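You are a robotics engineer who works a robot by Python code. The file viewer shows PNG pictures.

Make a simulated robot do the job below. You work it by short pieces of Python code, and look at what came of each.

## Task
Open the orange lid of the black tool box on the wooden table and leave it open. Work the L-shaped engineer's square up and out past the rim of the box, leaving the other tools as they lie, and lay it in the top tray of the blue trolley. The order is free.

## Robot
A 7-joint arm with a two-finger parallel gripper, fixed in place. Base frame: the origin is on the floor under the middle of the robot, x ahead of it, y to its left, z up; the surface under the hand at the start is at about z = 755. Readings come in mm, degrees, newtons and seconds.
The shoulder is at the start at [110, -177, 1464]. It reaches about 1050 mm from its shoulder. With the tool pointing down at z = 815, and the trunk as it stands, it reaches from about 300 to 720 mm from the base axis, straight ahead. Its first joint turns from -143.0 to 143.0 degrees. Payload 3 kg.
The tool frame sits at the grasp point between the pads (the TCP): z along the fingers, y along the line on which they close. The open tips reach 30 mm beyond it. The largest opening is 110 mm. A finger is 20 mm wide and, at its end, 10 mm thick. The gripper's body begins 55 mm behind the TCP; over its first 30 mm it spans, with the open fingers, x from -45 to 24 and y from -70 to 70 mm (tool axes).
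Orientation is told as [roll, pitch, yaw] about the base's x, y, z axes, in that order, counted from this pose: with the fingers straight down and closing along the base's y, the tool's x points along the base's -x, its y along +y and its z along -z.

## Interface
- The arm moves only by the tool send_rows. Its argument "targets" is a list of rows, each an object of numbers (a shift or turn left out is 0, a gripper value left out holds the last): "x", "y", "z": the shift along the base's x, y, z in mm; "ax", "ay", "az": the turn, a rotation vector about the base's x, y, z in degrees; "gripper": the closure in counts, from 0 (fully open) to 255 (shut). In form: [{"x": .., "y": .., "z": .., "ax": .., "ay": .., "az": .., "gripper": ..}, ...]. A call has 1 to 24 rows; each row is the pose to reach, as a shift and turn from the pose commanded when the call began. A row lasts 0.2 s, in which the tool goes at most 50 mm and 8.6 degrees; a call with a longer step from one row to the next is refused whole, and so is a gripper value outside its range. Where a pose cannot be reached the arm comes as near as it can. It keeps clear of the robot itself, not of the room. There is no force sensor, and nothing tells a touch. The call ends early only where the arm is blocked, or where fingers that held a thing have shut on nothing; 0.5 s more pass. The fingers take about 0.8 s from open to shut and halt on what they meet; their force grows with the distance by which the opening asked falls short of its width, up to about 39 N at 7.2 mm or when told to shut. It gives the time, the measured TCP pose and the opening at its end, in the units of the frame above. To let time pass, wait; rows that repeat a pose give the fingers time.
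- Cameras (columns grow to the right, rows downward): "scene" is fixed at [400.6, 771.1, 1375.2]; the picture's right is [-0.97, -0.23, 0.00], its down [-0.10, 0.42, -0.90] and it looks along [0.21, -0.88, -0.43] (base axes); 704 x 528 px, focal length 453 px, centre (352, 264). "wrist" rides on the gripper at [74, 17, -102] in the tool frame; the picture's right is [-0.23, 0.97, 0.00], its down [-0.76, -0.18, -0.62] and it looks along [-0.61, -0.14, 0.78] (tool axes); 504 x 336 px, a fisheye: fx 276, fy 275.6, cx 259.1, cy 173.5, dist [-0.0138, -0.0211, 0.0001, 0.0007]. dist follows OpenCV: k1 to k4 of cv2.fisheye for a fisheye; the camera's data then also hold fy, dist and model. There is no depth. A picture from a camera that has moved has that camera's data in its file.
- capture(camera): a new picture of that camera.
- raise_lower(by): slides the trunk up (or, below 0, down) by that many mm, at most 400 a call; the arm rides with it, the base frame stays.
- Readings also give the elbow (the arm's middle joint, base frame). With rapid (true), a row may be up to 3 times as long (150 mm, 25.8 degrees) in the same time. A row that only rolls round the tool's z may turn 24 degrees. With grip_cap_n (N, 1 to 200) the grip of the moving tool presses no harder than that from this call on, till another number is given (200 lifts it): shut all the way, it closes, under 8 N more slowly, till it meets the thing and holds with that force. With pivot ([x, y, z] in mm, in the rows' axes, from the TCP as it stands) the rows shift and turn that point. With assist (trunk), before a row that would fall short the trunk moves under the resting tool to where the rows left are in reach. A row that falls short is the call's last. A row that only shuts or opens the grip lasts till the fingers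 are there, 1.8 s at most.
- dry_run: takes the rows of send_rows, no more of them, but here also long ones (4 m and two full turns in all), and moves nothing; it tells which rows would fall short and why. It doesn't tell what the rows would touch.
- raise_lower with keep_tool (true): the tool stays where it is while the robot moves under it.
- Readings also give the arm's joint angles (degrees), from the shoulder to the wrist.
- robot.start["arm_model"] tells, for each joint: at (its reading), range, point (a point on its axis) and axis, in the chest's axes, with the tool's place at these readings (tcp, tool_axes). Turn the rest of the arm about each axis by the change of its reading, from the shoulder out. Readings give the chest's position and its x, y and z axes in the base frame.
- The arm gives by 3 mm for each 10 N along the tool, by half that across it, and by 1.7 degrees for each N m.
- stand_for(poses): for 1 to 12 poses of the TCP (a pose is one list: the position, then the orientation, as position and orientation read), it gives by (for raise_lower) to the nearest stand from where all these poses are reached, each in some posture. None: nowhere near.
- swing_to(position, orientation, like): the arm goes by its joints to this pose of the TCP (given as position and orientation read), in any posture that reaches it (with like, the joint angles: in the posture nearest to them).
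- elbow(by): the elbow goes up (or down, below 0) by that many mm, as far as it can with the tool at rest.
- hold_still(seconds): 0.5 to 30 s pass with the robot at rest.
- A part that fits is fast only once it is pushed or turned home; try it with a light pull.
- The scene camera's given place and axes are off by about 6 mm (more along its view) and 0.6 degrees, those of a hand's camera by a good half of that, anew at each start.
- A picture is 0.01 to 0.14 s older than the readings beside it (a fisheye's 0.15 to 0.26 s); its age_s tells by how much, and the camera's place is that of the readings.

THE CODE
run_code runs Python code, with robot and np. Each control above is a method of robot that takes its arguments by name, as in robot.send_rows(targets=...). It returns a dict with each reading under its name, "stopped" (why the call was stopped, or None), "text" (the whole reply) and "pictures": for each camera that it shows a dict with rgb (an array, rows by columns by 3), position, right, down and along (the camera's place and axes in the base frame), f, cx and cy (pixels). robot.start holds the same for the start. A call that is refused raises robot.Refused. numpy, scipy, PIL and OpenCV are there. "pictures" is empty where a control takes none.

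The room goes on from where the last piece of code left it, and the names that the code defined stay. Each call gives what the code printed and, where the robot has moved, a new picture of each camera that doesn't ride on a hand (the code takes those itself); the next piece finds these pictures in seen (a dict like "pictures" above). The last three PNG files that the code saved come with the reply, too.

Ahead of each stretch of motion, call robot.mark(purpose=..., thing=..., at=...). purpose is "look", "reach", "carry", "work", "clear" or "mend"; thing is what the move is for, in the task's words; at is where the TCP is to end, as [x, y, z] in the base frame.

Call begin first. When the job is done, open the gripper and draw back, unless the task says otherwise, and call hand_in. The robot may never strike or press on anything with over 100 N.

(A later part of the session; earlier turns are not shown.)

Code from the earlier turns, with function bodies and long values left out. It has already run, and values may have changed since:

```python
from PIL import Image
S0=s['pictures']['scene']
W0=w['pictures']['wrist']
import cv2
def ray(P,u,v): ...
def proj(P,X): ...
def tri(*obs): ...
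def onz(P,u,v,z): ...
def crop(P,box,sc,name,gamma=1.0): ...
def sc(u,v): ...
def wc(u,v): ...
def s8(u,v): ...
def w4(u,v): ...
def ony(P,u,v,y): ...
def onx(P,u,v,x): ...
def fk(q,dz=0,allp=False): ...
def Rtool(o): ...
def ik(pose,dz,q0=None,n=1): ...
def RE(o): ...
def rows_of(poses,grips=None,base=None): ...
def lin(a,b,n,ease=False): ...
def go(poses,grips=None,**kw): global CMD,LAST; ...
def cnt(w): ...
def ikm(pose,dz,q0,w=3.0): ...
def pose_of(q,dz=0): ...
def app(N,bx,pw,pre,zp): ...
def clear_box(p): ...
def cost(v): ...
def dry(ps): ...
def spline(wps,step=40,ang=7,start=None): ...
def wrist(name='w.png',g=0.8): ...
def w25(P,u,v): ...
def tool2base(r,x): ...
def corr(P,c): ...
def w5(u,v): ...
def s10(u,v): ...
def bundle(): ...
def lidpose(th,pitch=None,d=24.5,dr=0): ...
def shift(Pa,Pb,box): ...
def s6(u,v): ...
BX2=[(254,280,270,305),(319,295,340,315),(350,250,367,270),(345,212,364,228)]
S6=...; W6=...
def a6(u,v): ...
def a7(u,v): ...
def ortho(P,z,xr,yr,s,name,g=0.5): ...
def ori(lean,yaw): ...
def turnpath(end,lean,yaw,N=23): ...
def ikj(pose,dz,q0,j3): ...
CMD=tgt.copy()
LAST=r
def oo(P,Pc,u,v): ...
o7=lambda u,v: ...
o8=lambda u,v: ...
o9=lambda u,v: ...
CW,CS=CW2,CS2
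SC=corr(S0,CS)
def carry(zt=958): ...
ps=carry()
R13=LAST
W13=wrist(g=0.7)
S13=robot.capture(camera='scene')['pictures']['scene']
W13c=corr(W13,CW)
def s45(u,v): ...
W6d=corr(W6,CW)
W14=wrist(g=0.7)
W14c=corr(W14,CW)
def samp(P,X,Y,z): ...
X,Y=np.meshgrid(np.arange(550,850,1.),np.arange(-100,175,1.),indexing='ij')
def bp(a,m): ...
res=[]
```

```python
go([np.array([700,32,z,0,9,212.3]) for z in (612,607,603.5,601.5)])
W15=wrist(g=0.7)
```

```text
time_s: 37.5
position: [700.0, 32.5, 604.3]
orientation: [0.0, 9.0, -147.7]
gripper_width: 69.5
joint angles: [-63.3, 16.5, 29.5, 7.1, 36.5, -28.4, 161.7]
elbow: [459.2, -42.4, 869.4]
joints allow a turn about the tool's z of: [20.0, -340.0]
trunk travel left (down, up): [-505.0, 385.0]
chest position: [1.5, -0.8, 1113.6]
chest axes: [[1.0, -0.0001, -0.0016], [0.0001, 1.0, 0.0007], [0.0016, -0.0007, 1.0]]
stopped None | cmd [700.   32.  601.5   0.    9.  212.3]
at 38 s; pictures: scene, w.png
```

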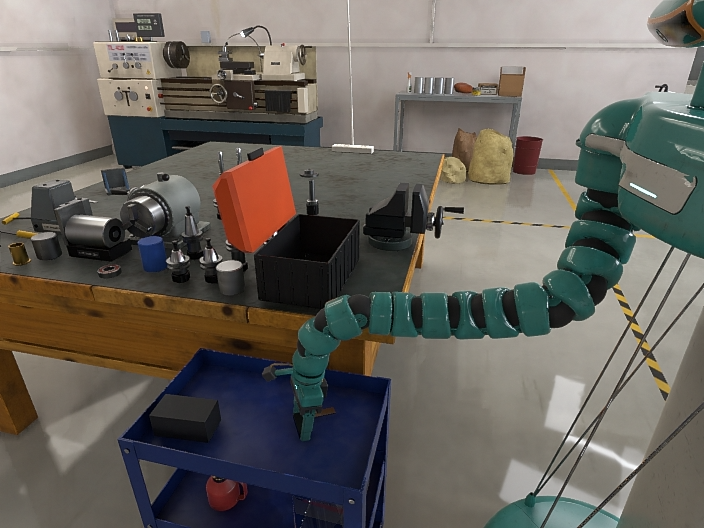

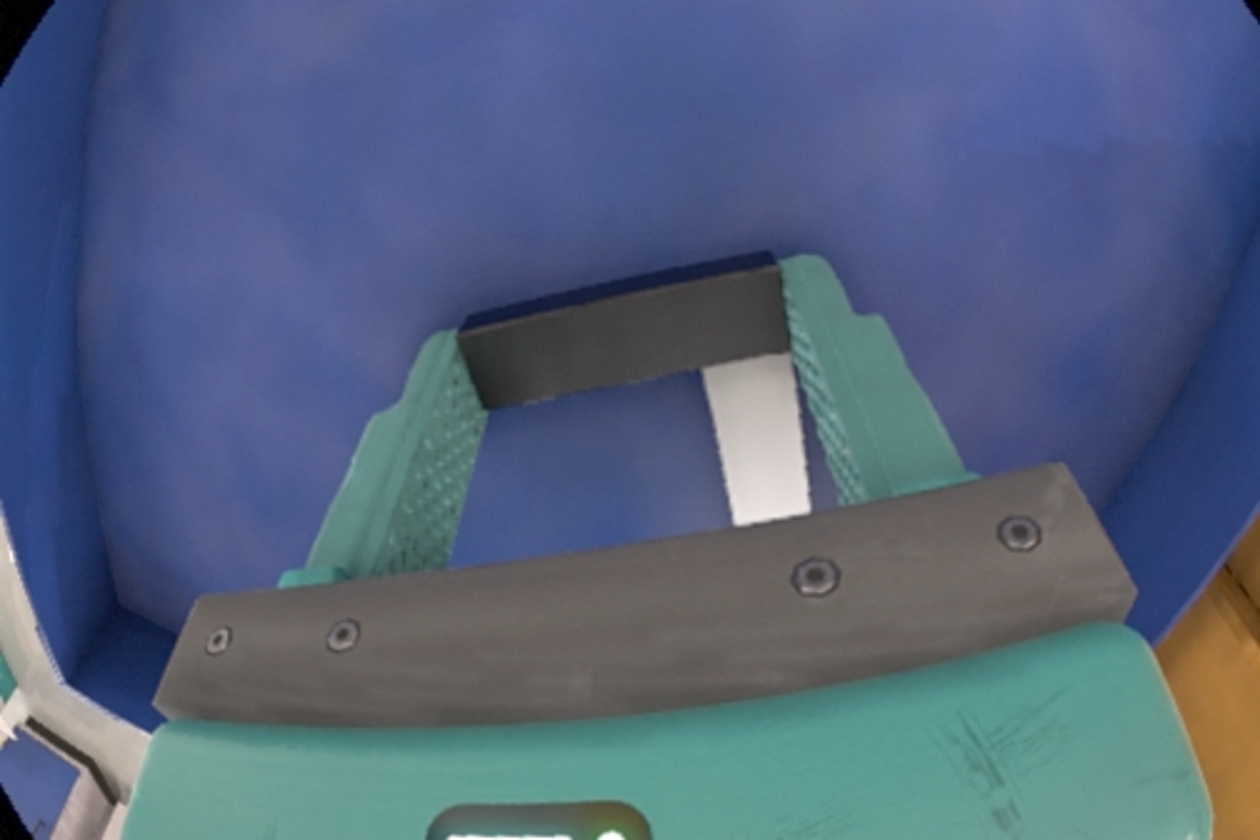

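```python
up=[np.array([700-(z-603)*0.05,32,z,0,9,212.3]) for z in (612,635,670,710,750,780,795)]
t=dry(up);print(t)
robot.mark(purpose='clear',thing="engineer's square",at=[690,32,795])
go([CMD]+up,[25,0]+[None]*6,grip_cap_n=200)
W16=wrist(g=0.7);S16=robot.capture(camera='scene')['pictures']['scene']
crop(S16,(0,130,470,528),2.8,'s1c.png',0.7)
d=np.abs(cv2.GaussianBlur(S16['rgb'],(0,0),1).astype(int)-cv2.GaussianBlur(S0['rgb'],(0,0),1).astype(int)).max(2)
Image.fromarray(np.clip(d*5,0,255).astype(np.uint8)).resize((1056,792)).save('d.png')
for b in BX2[2:]+[(212,150,290,200)]: print(shift(S6,S16,b))
```

```text
every row is in reach
time_s: 40.0
position: [689.0, 33.2, 794.2]
orientation: [-0.1, 9.0, -147.6]
gripper_width: 109.9
joint angles: [-59.3, 18.1, 34.9, 15.0, 45.1, -39.4, 171.9]
elbow: [471.3, -71.2, 960.3]
joints allow a turn about the tool's z of: [0.0, -340.0]
trunk travel left (down, up): [-505.0, 385.0]
chest position: [1.8, -0.7, 1113.2]
chest axes: [[1.0, -0.0001, -0.0019], [0.0001, 1.0, 0.0006], [0.0019, -0.0006, 1.0]]
stopped None | cmd [690.4  32.  795.    0.    9.  212.3]
(-3.625, 8.0, 0.46)
(-8.0, 7.875, 0.56)
(0.0, 0.0, 0.99)
at 40 s; pictures: scene, w.png, s1c.png, d.png
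```

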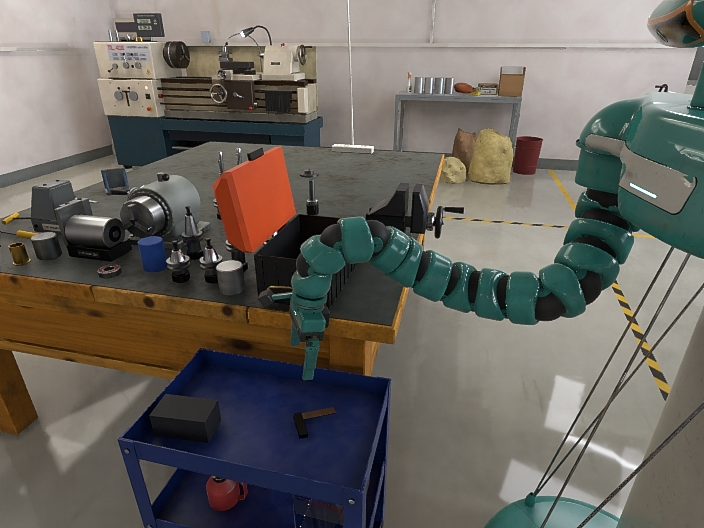

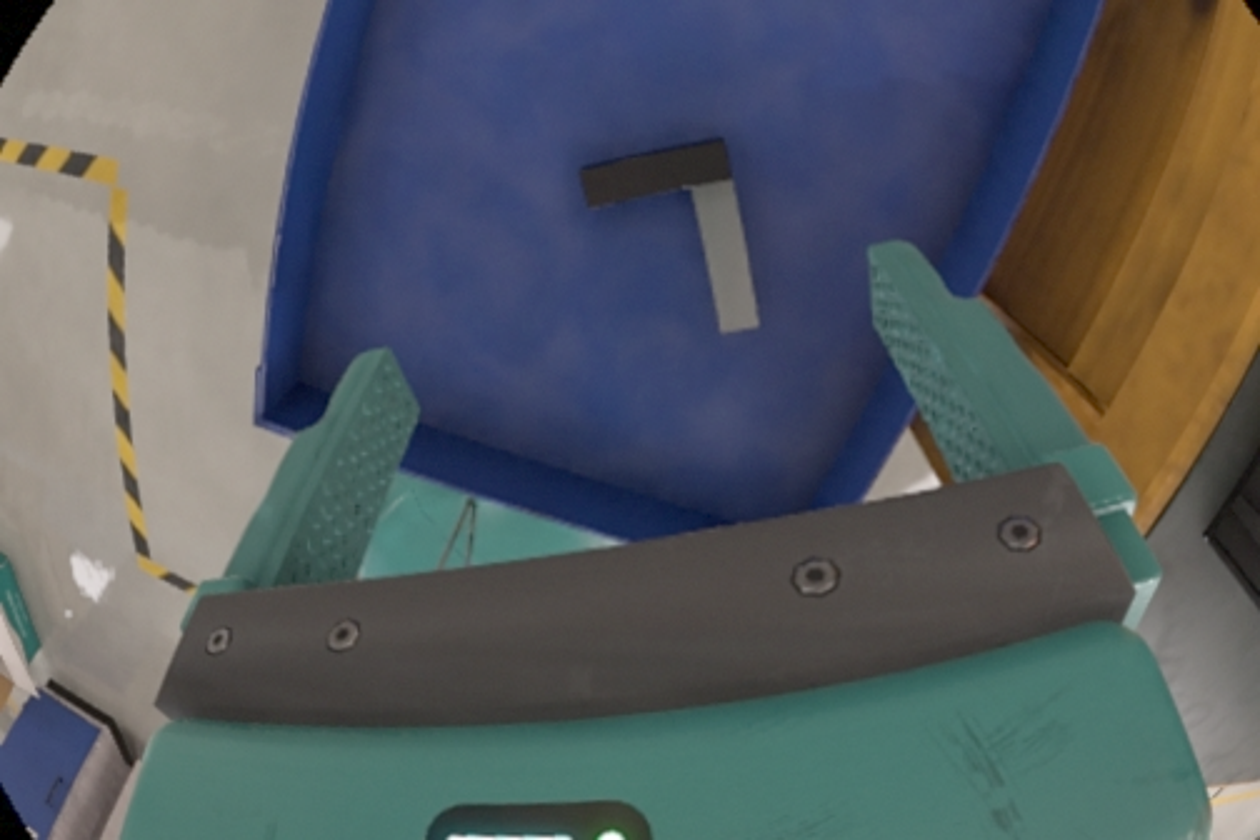

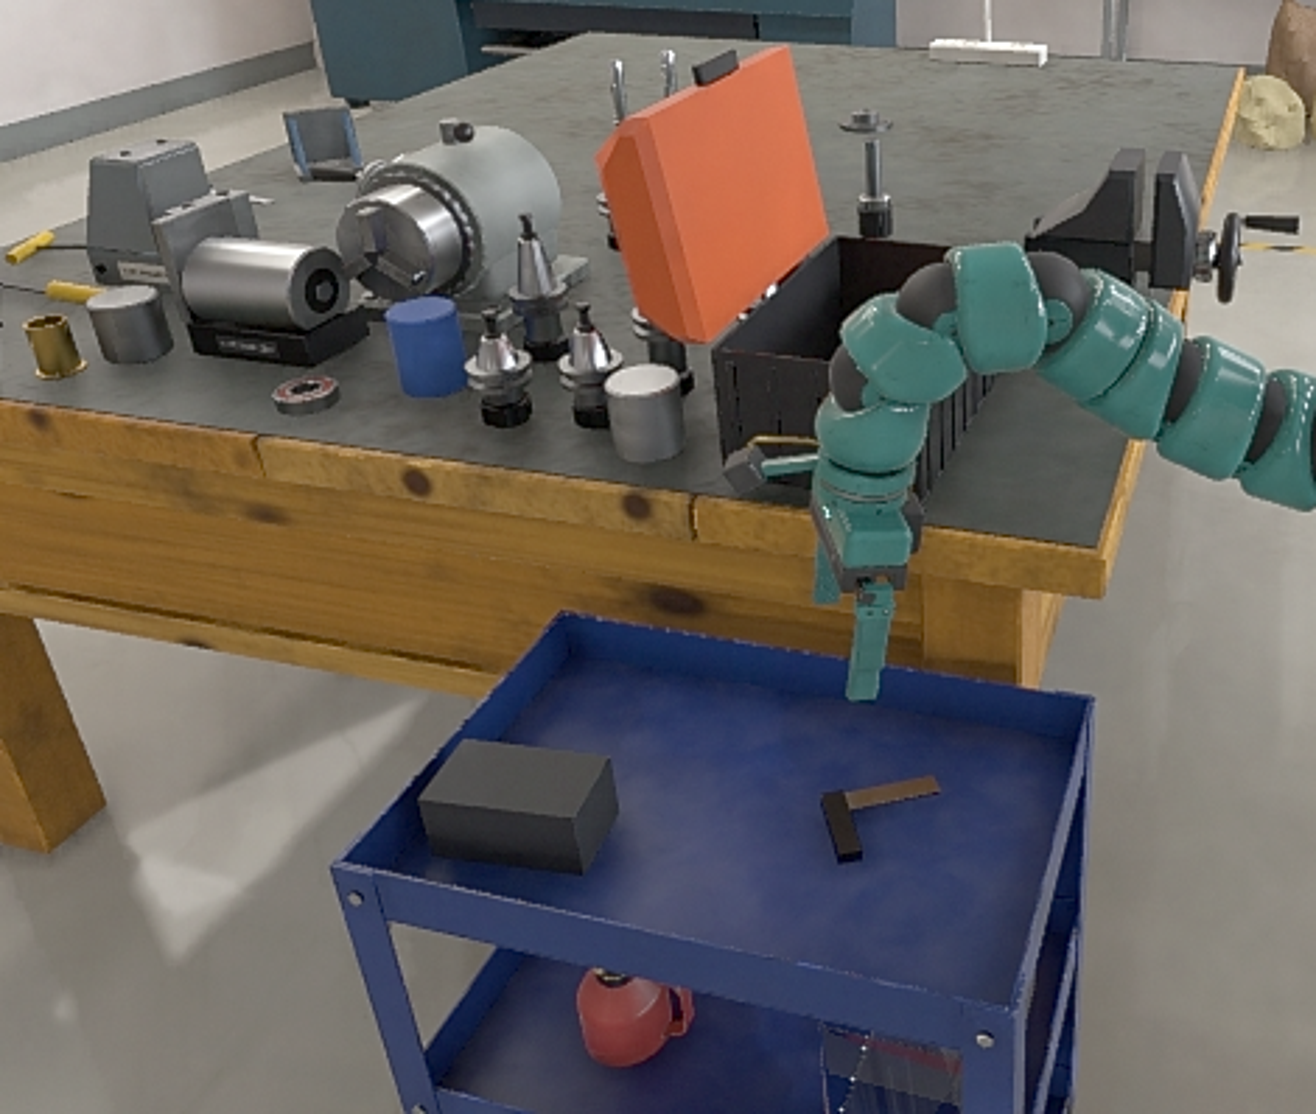

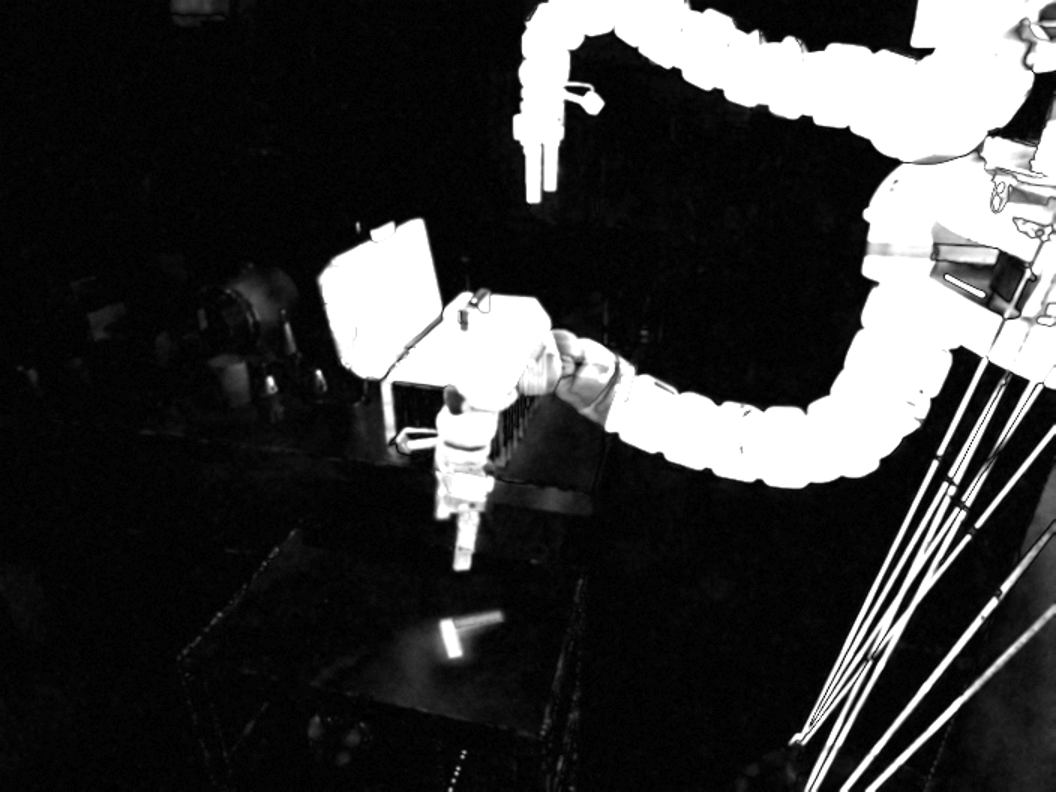

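Request:
hand_in()

```text
Handed in.
```

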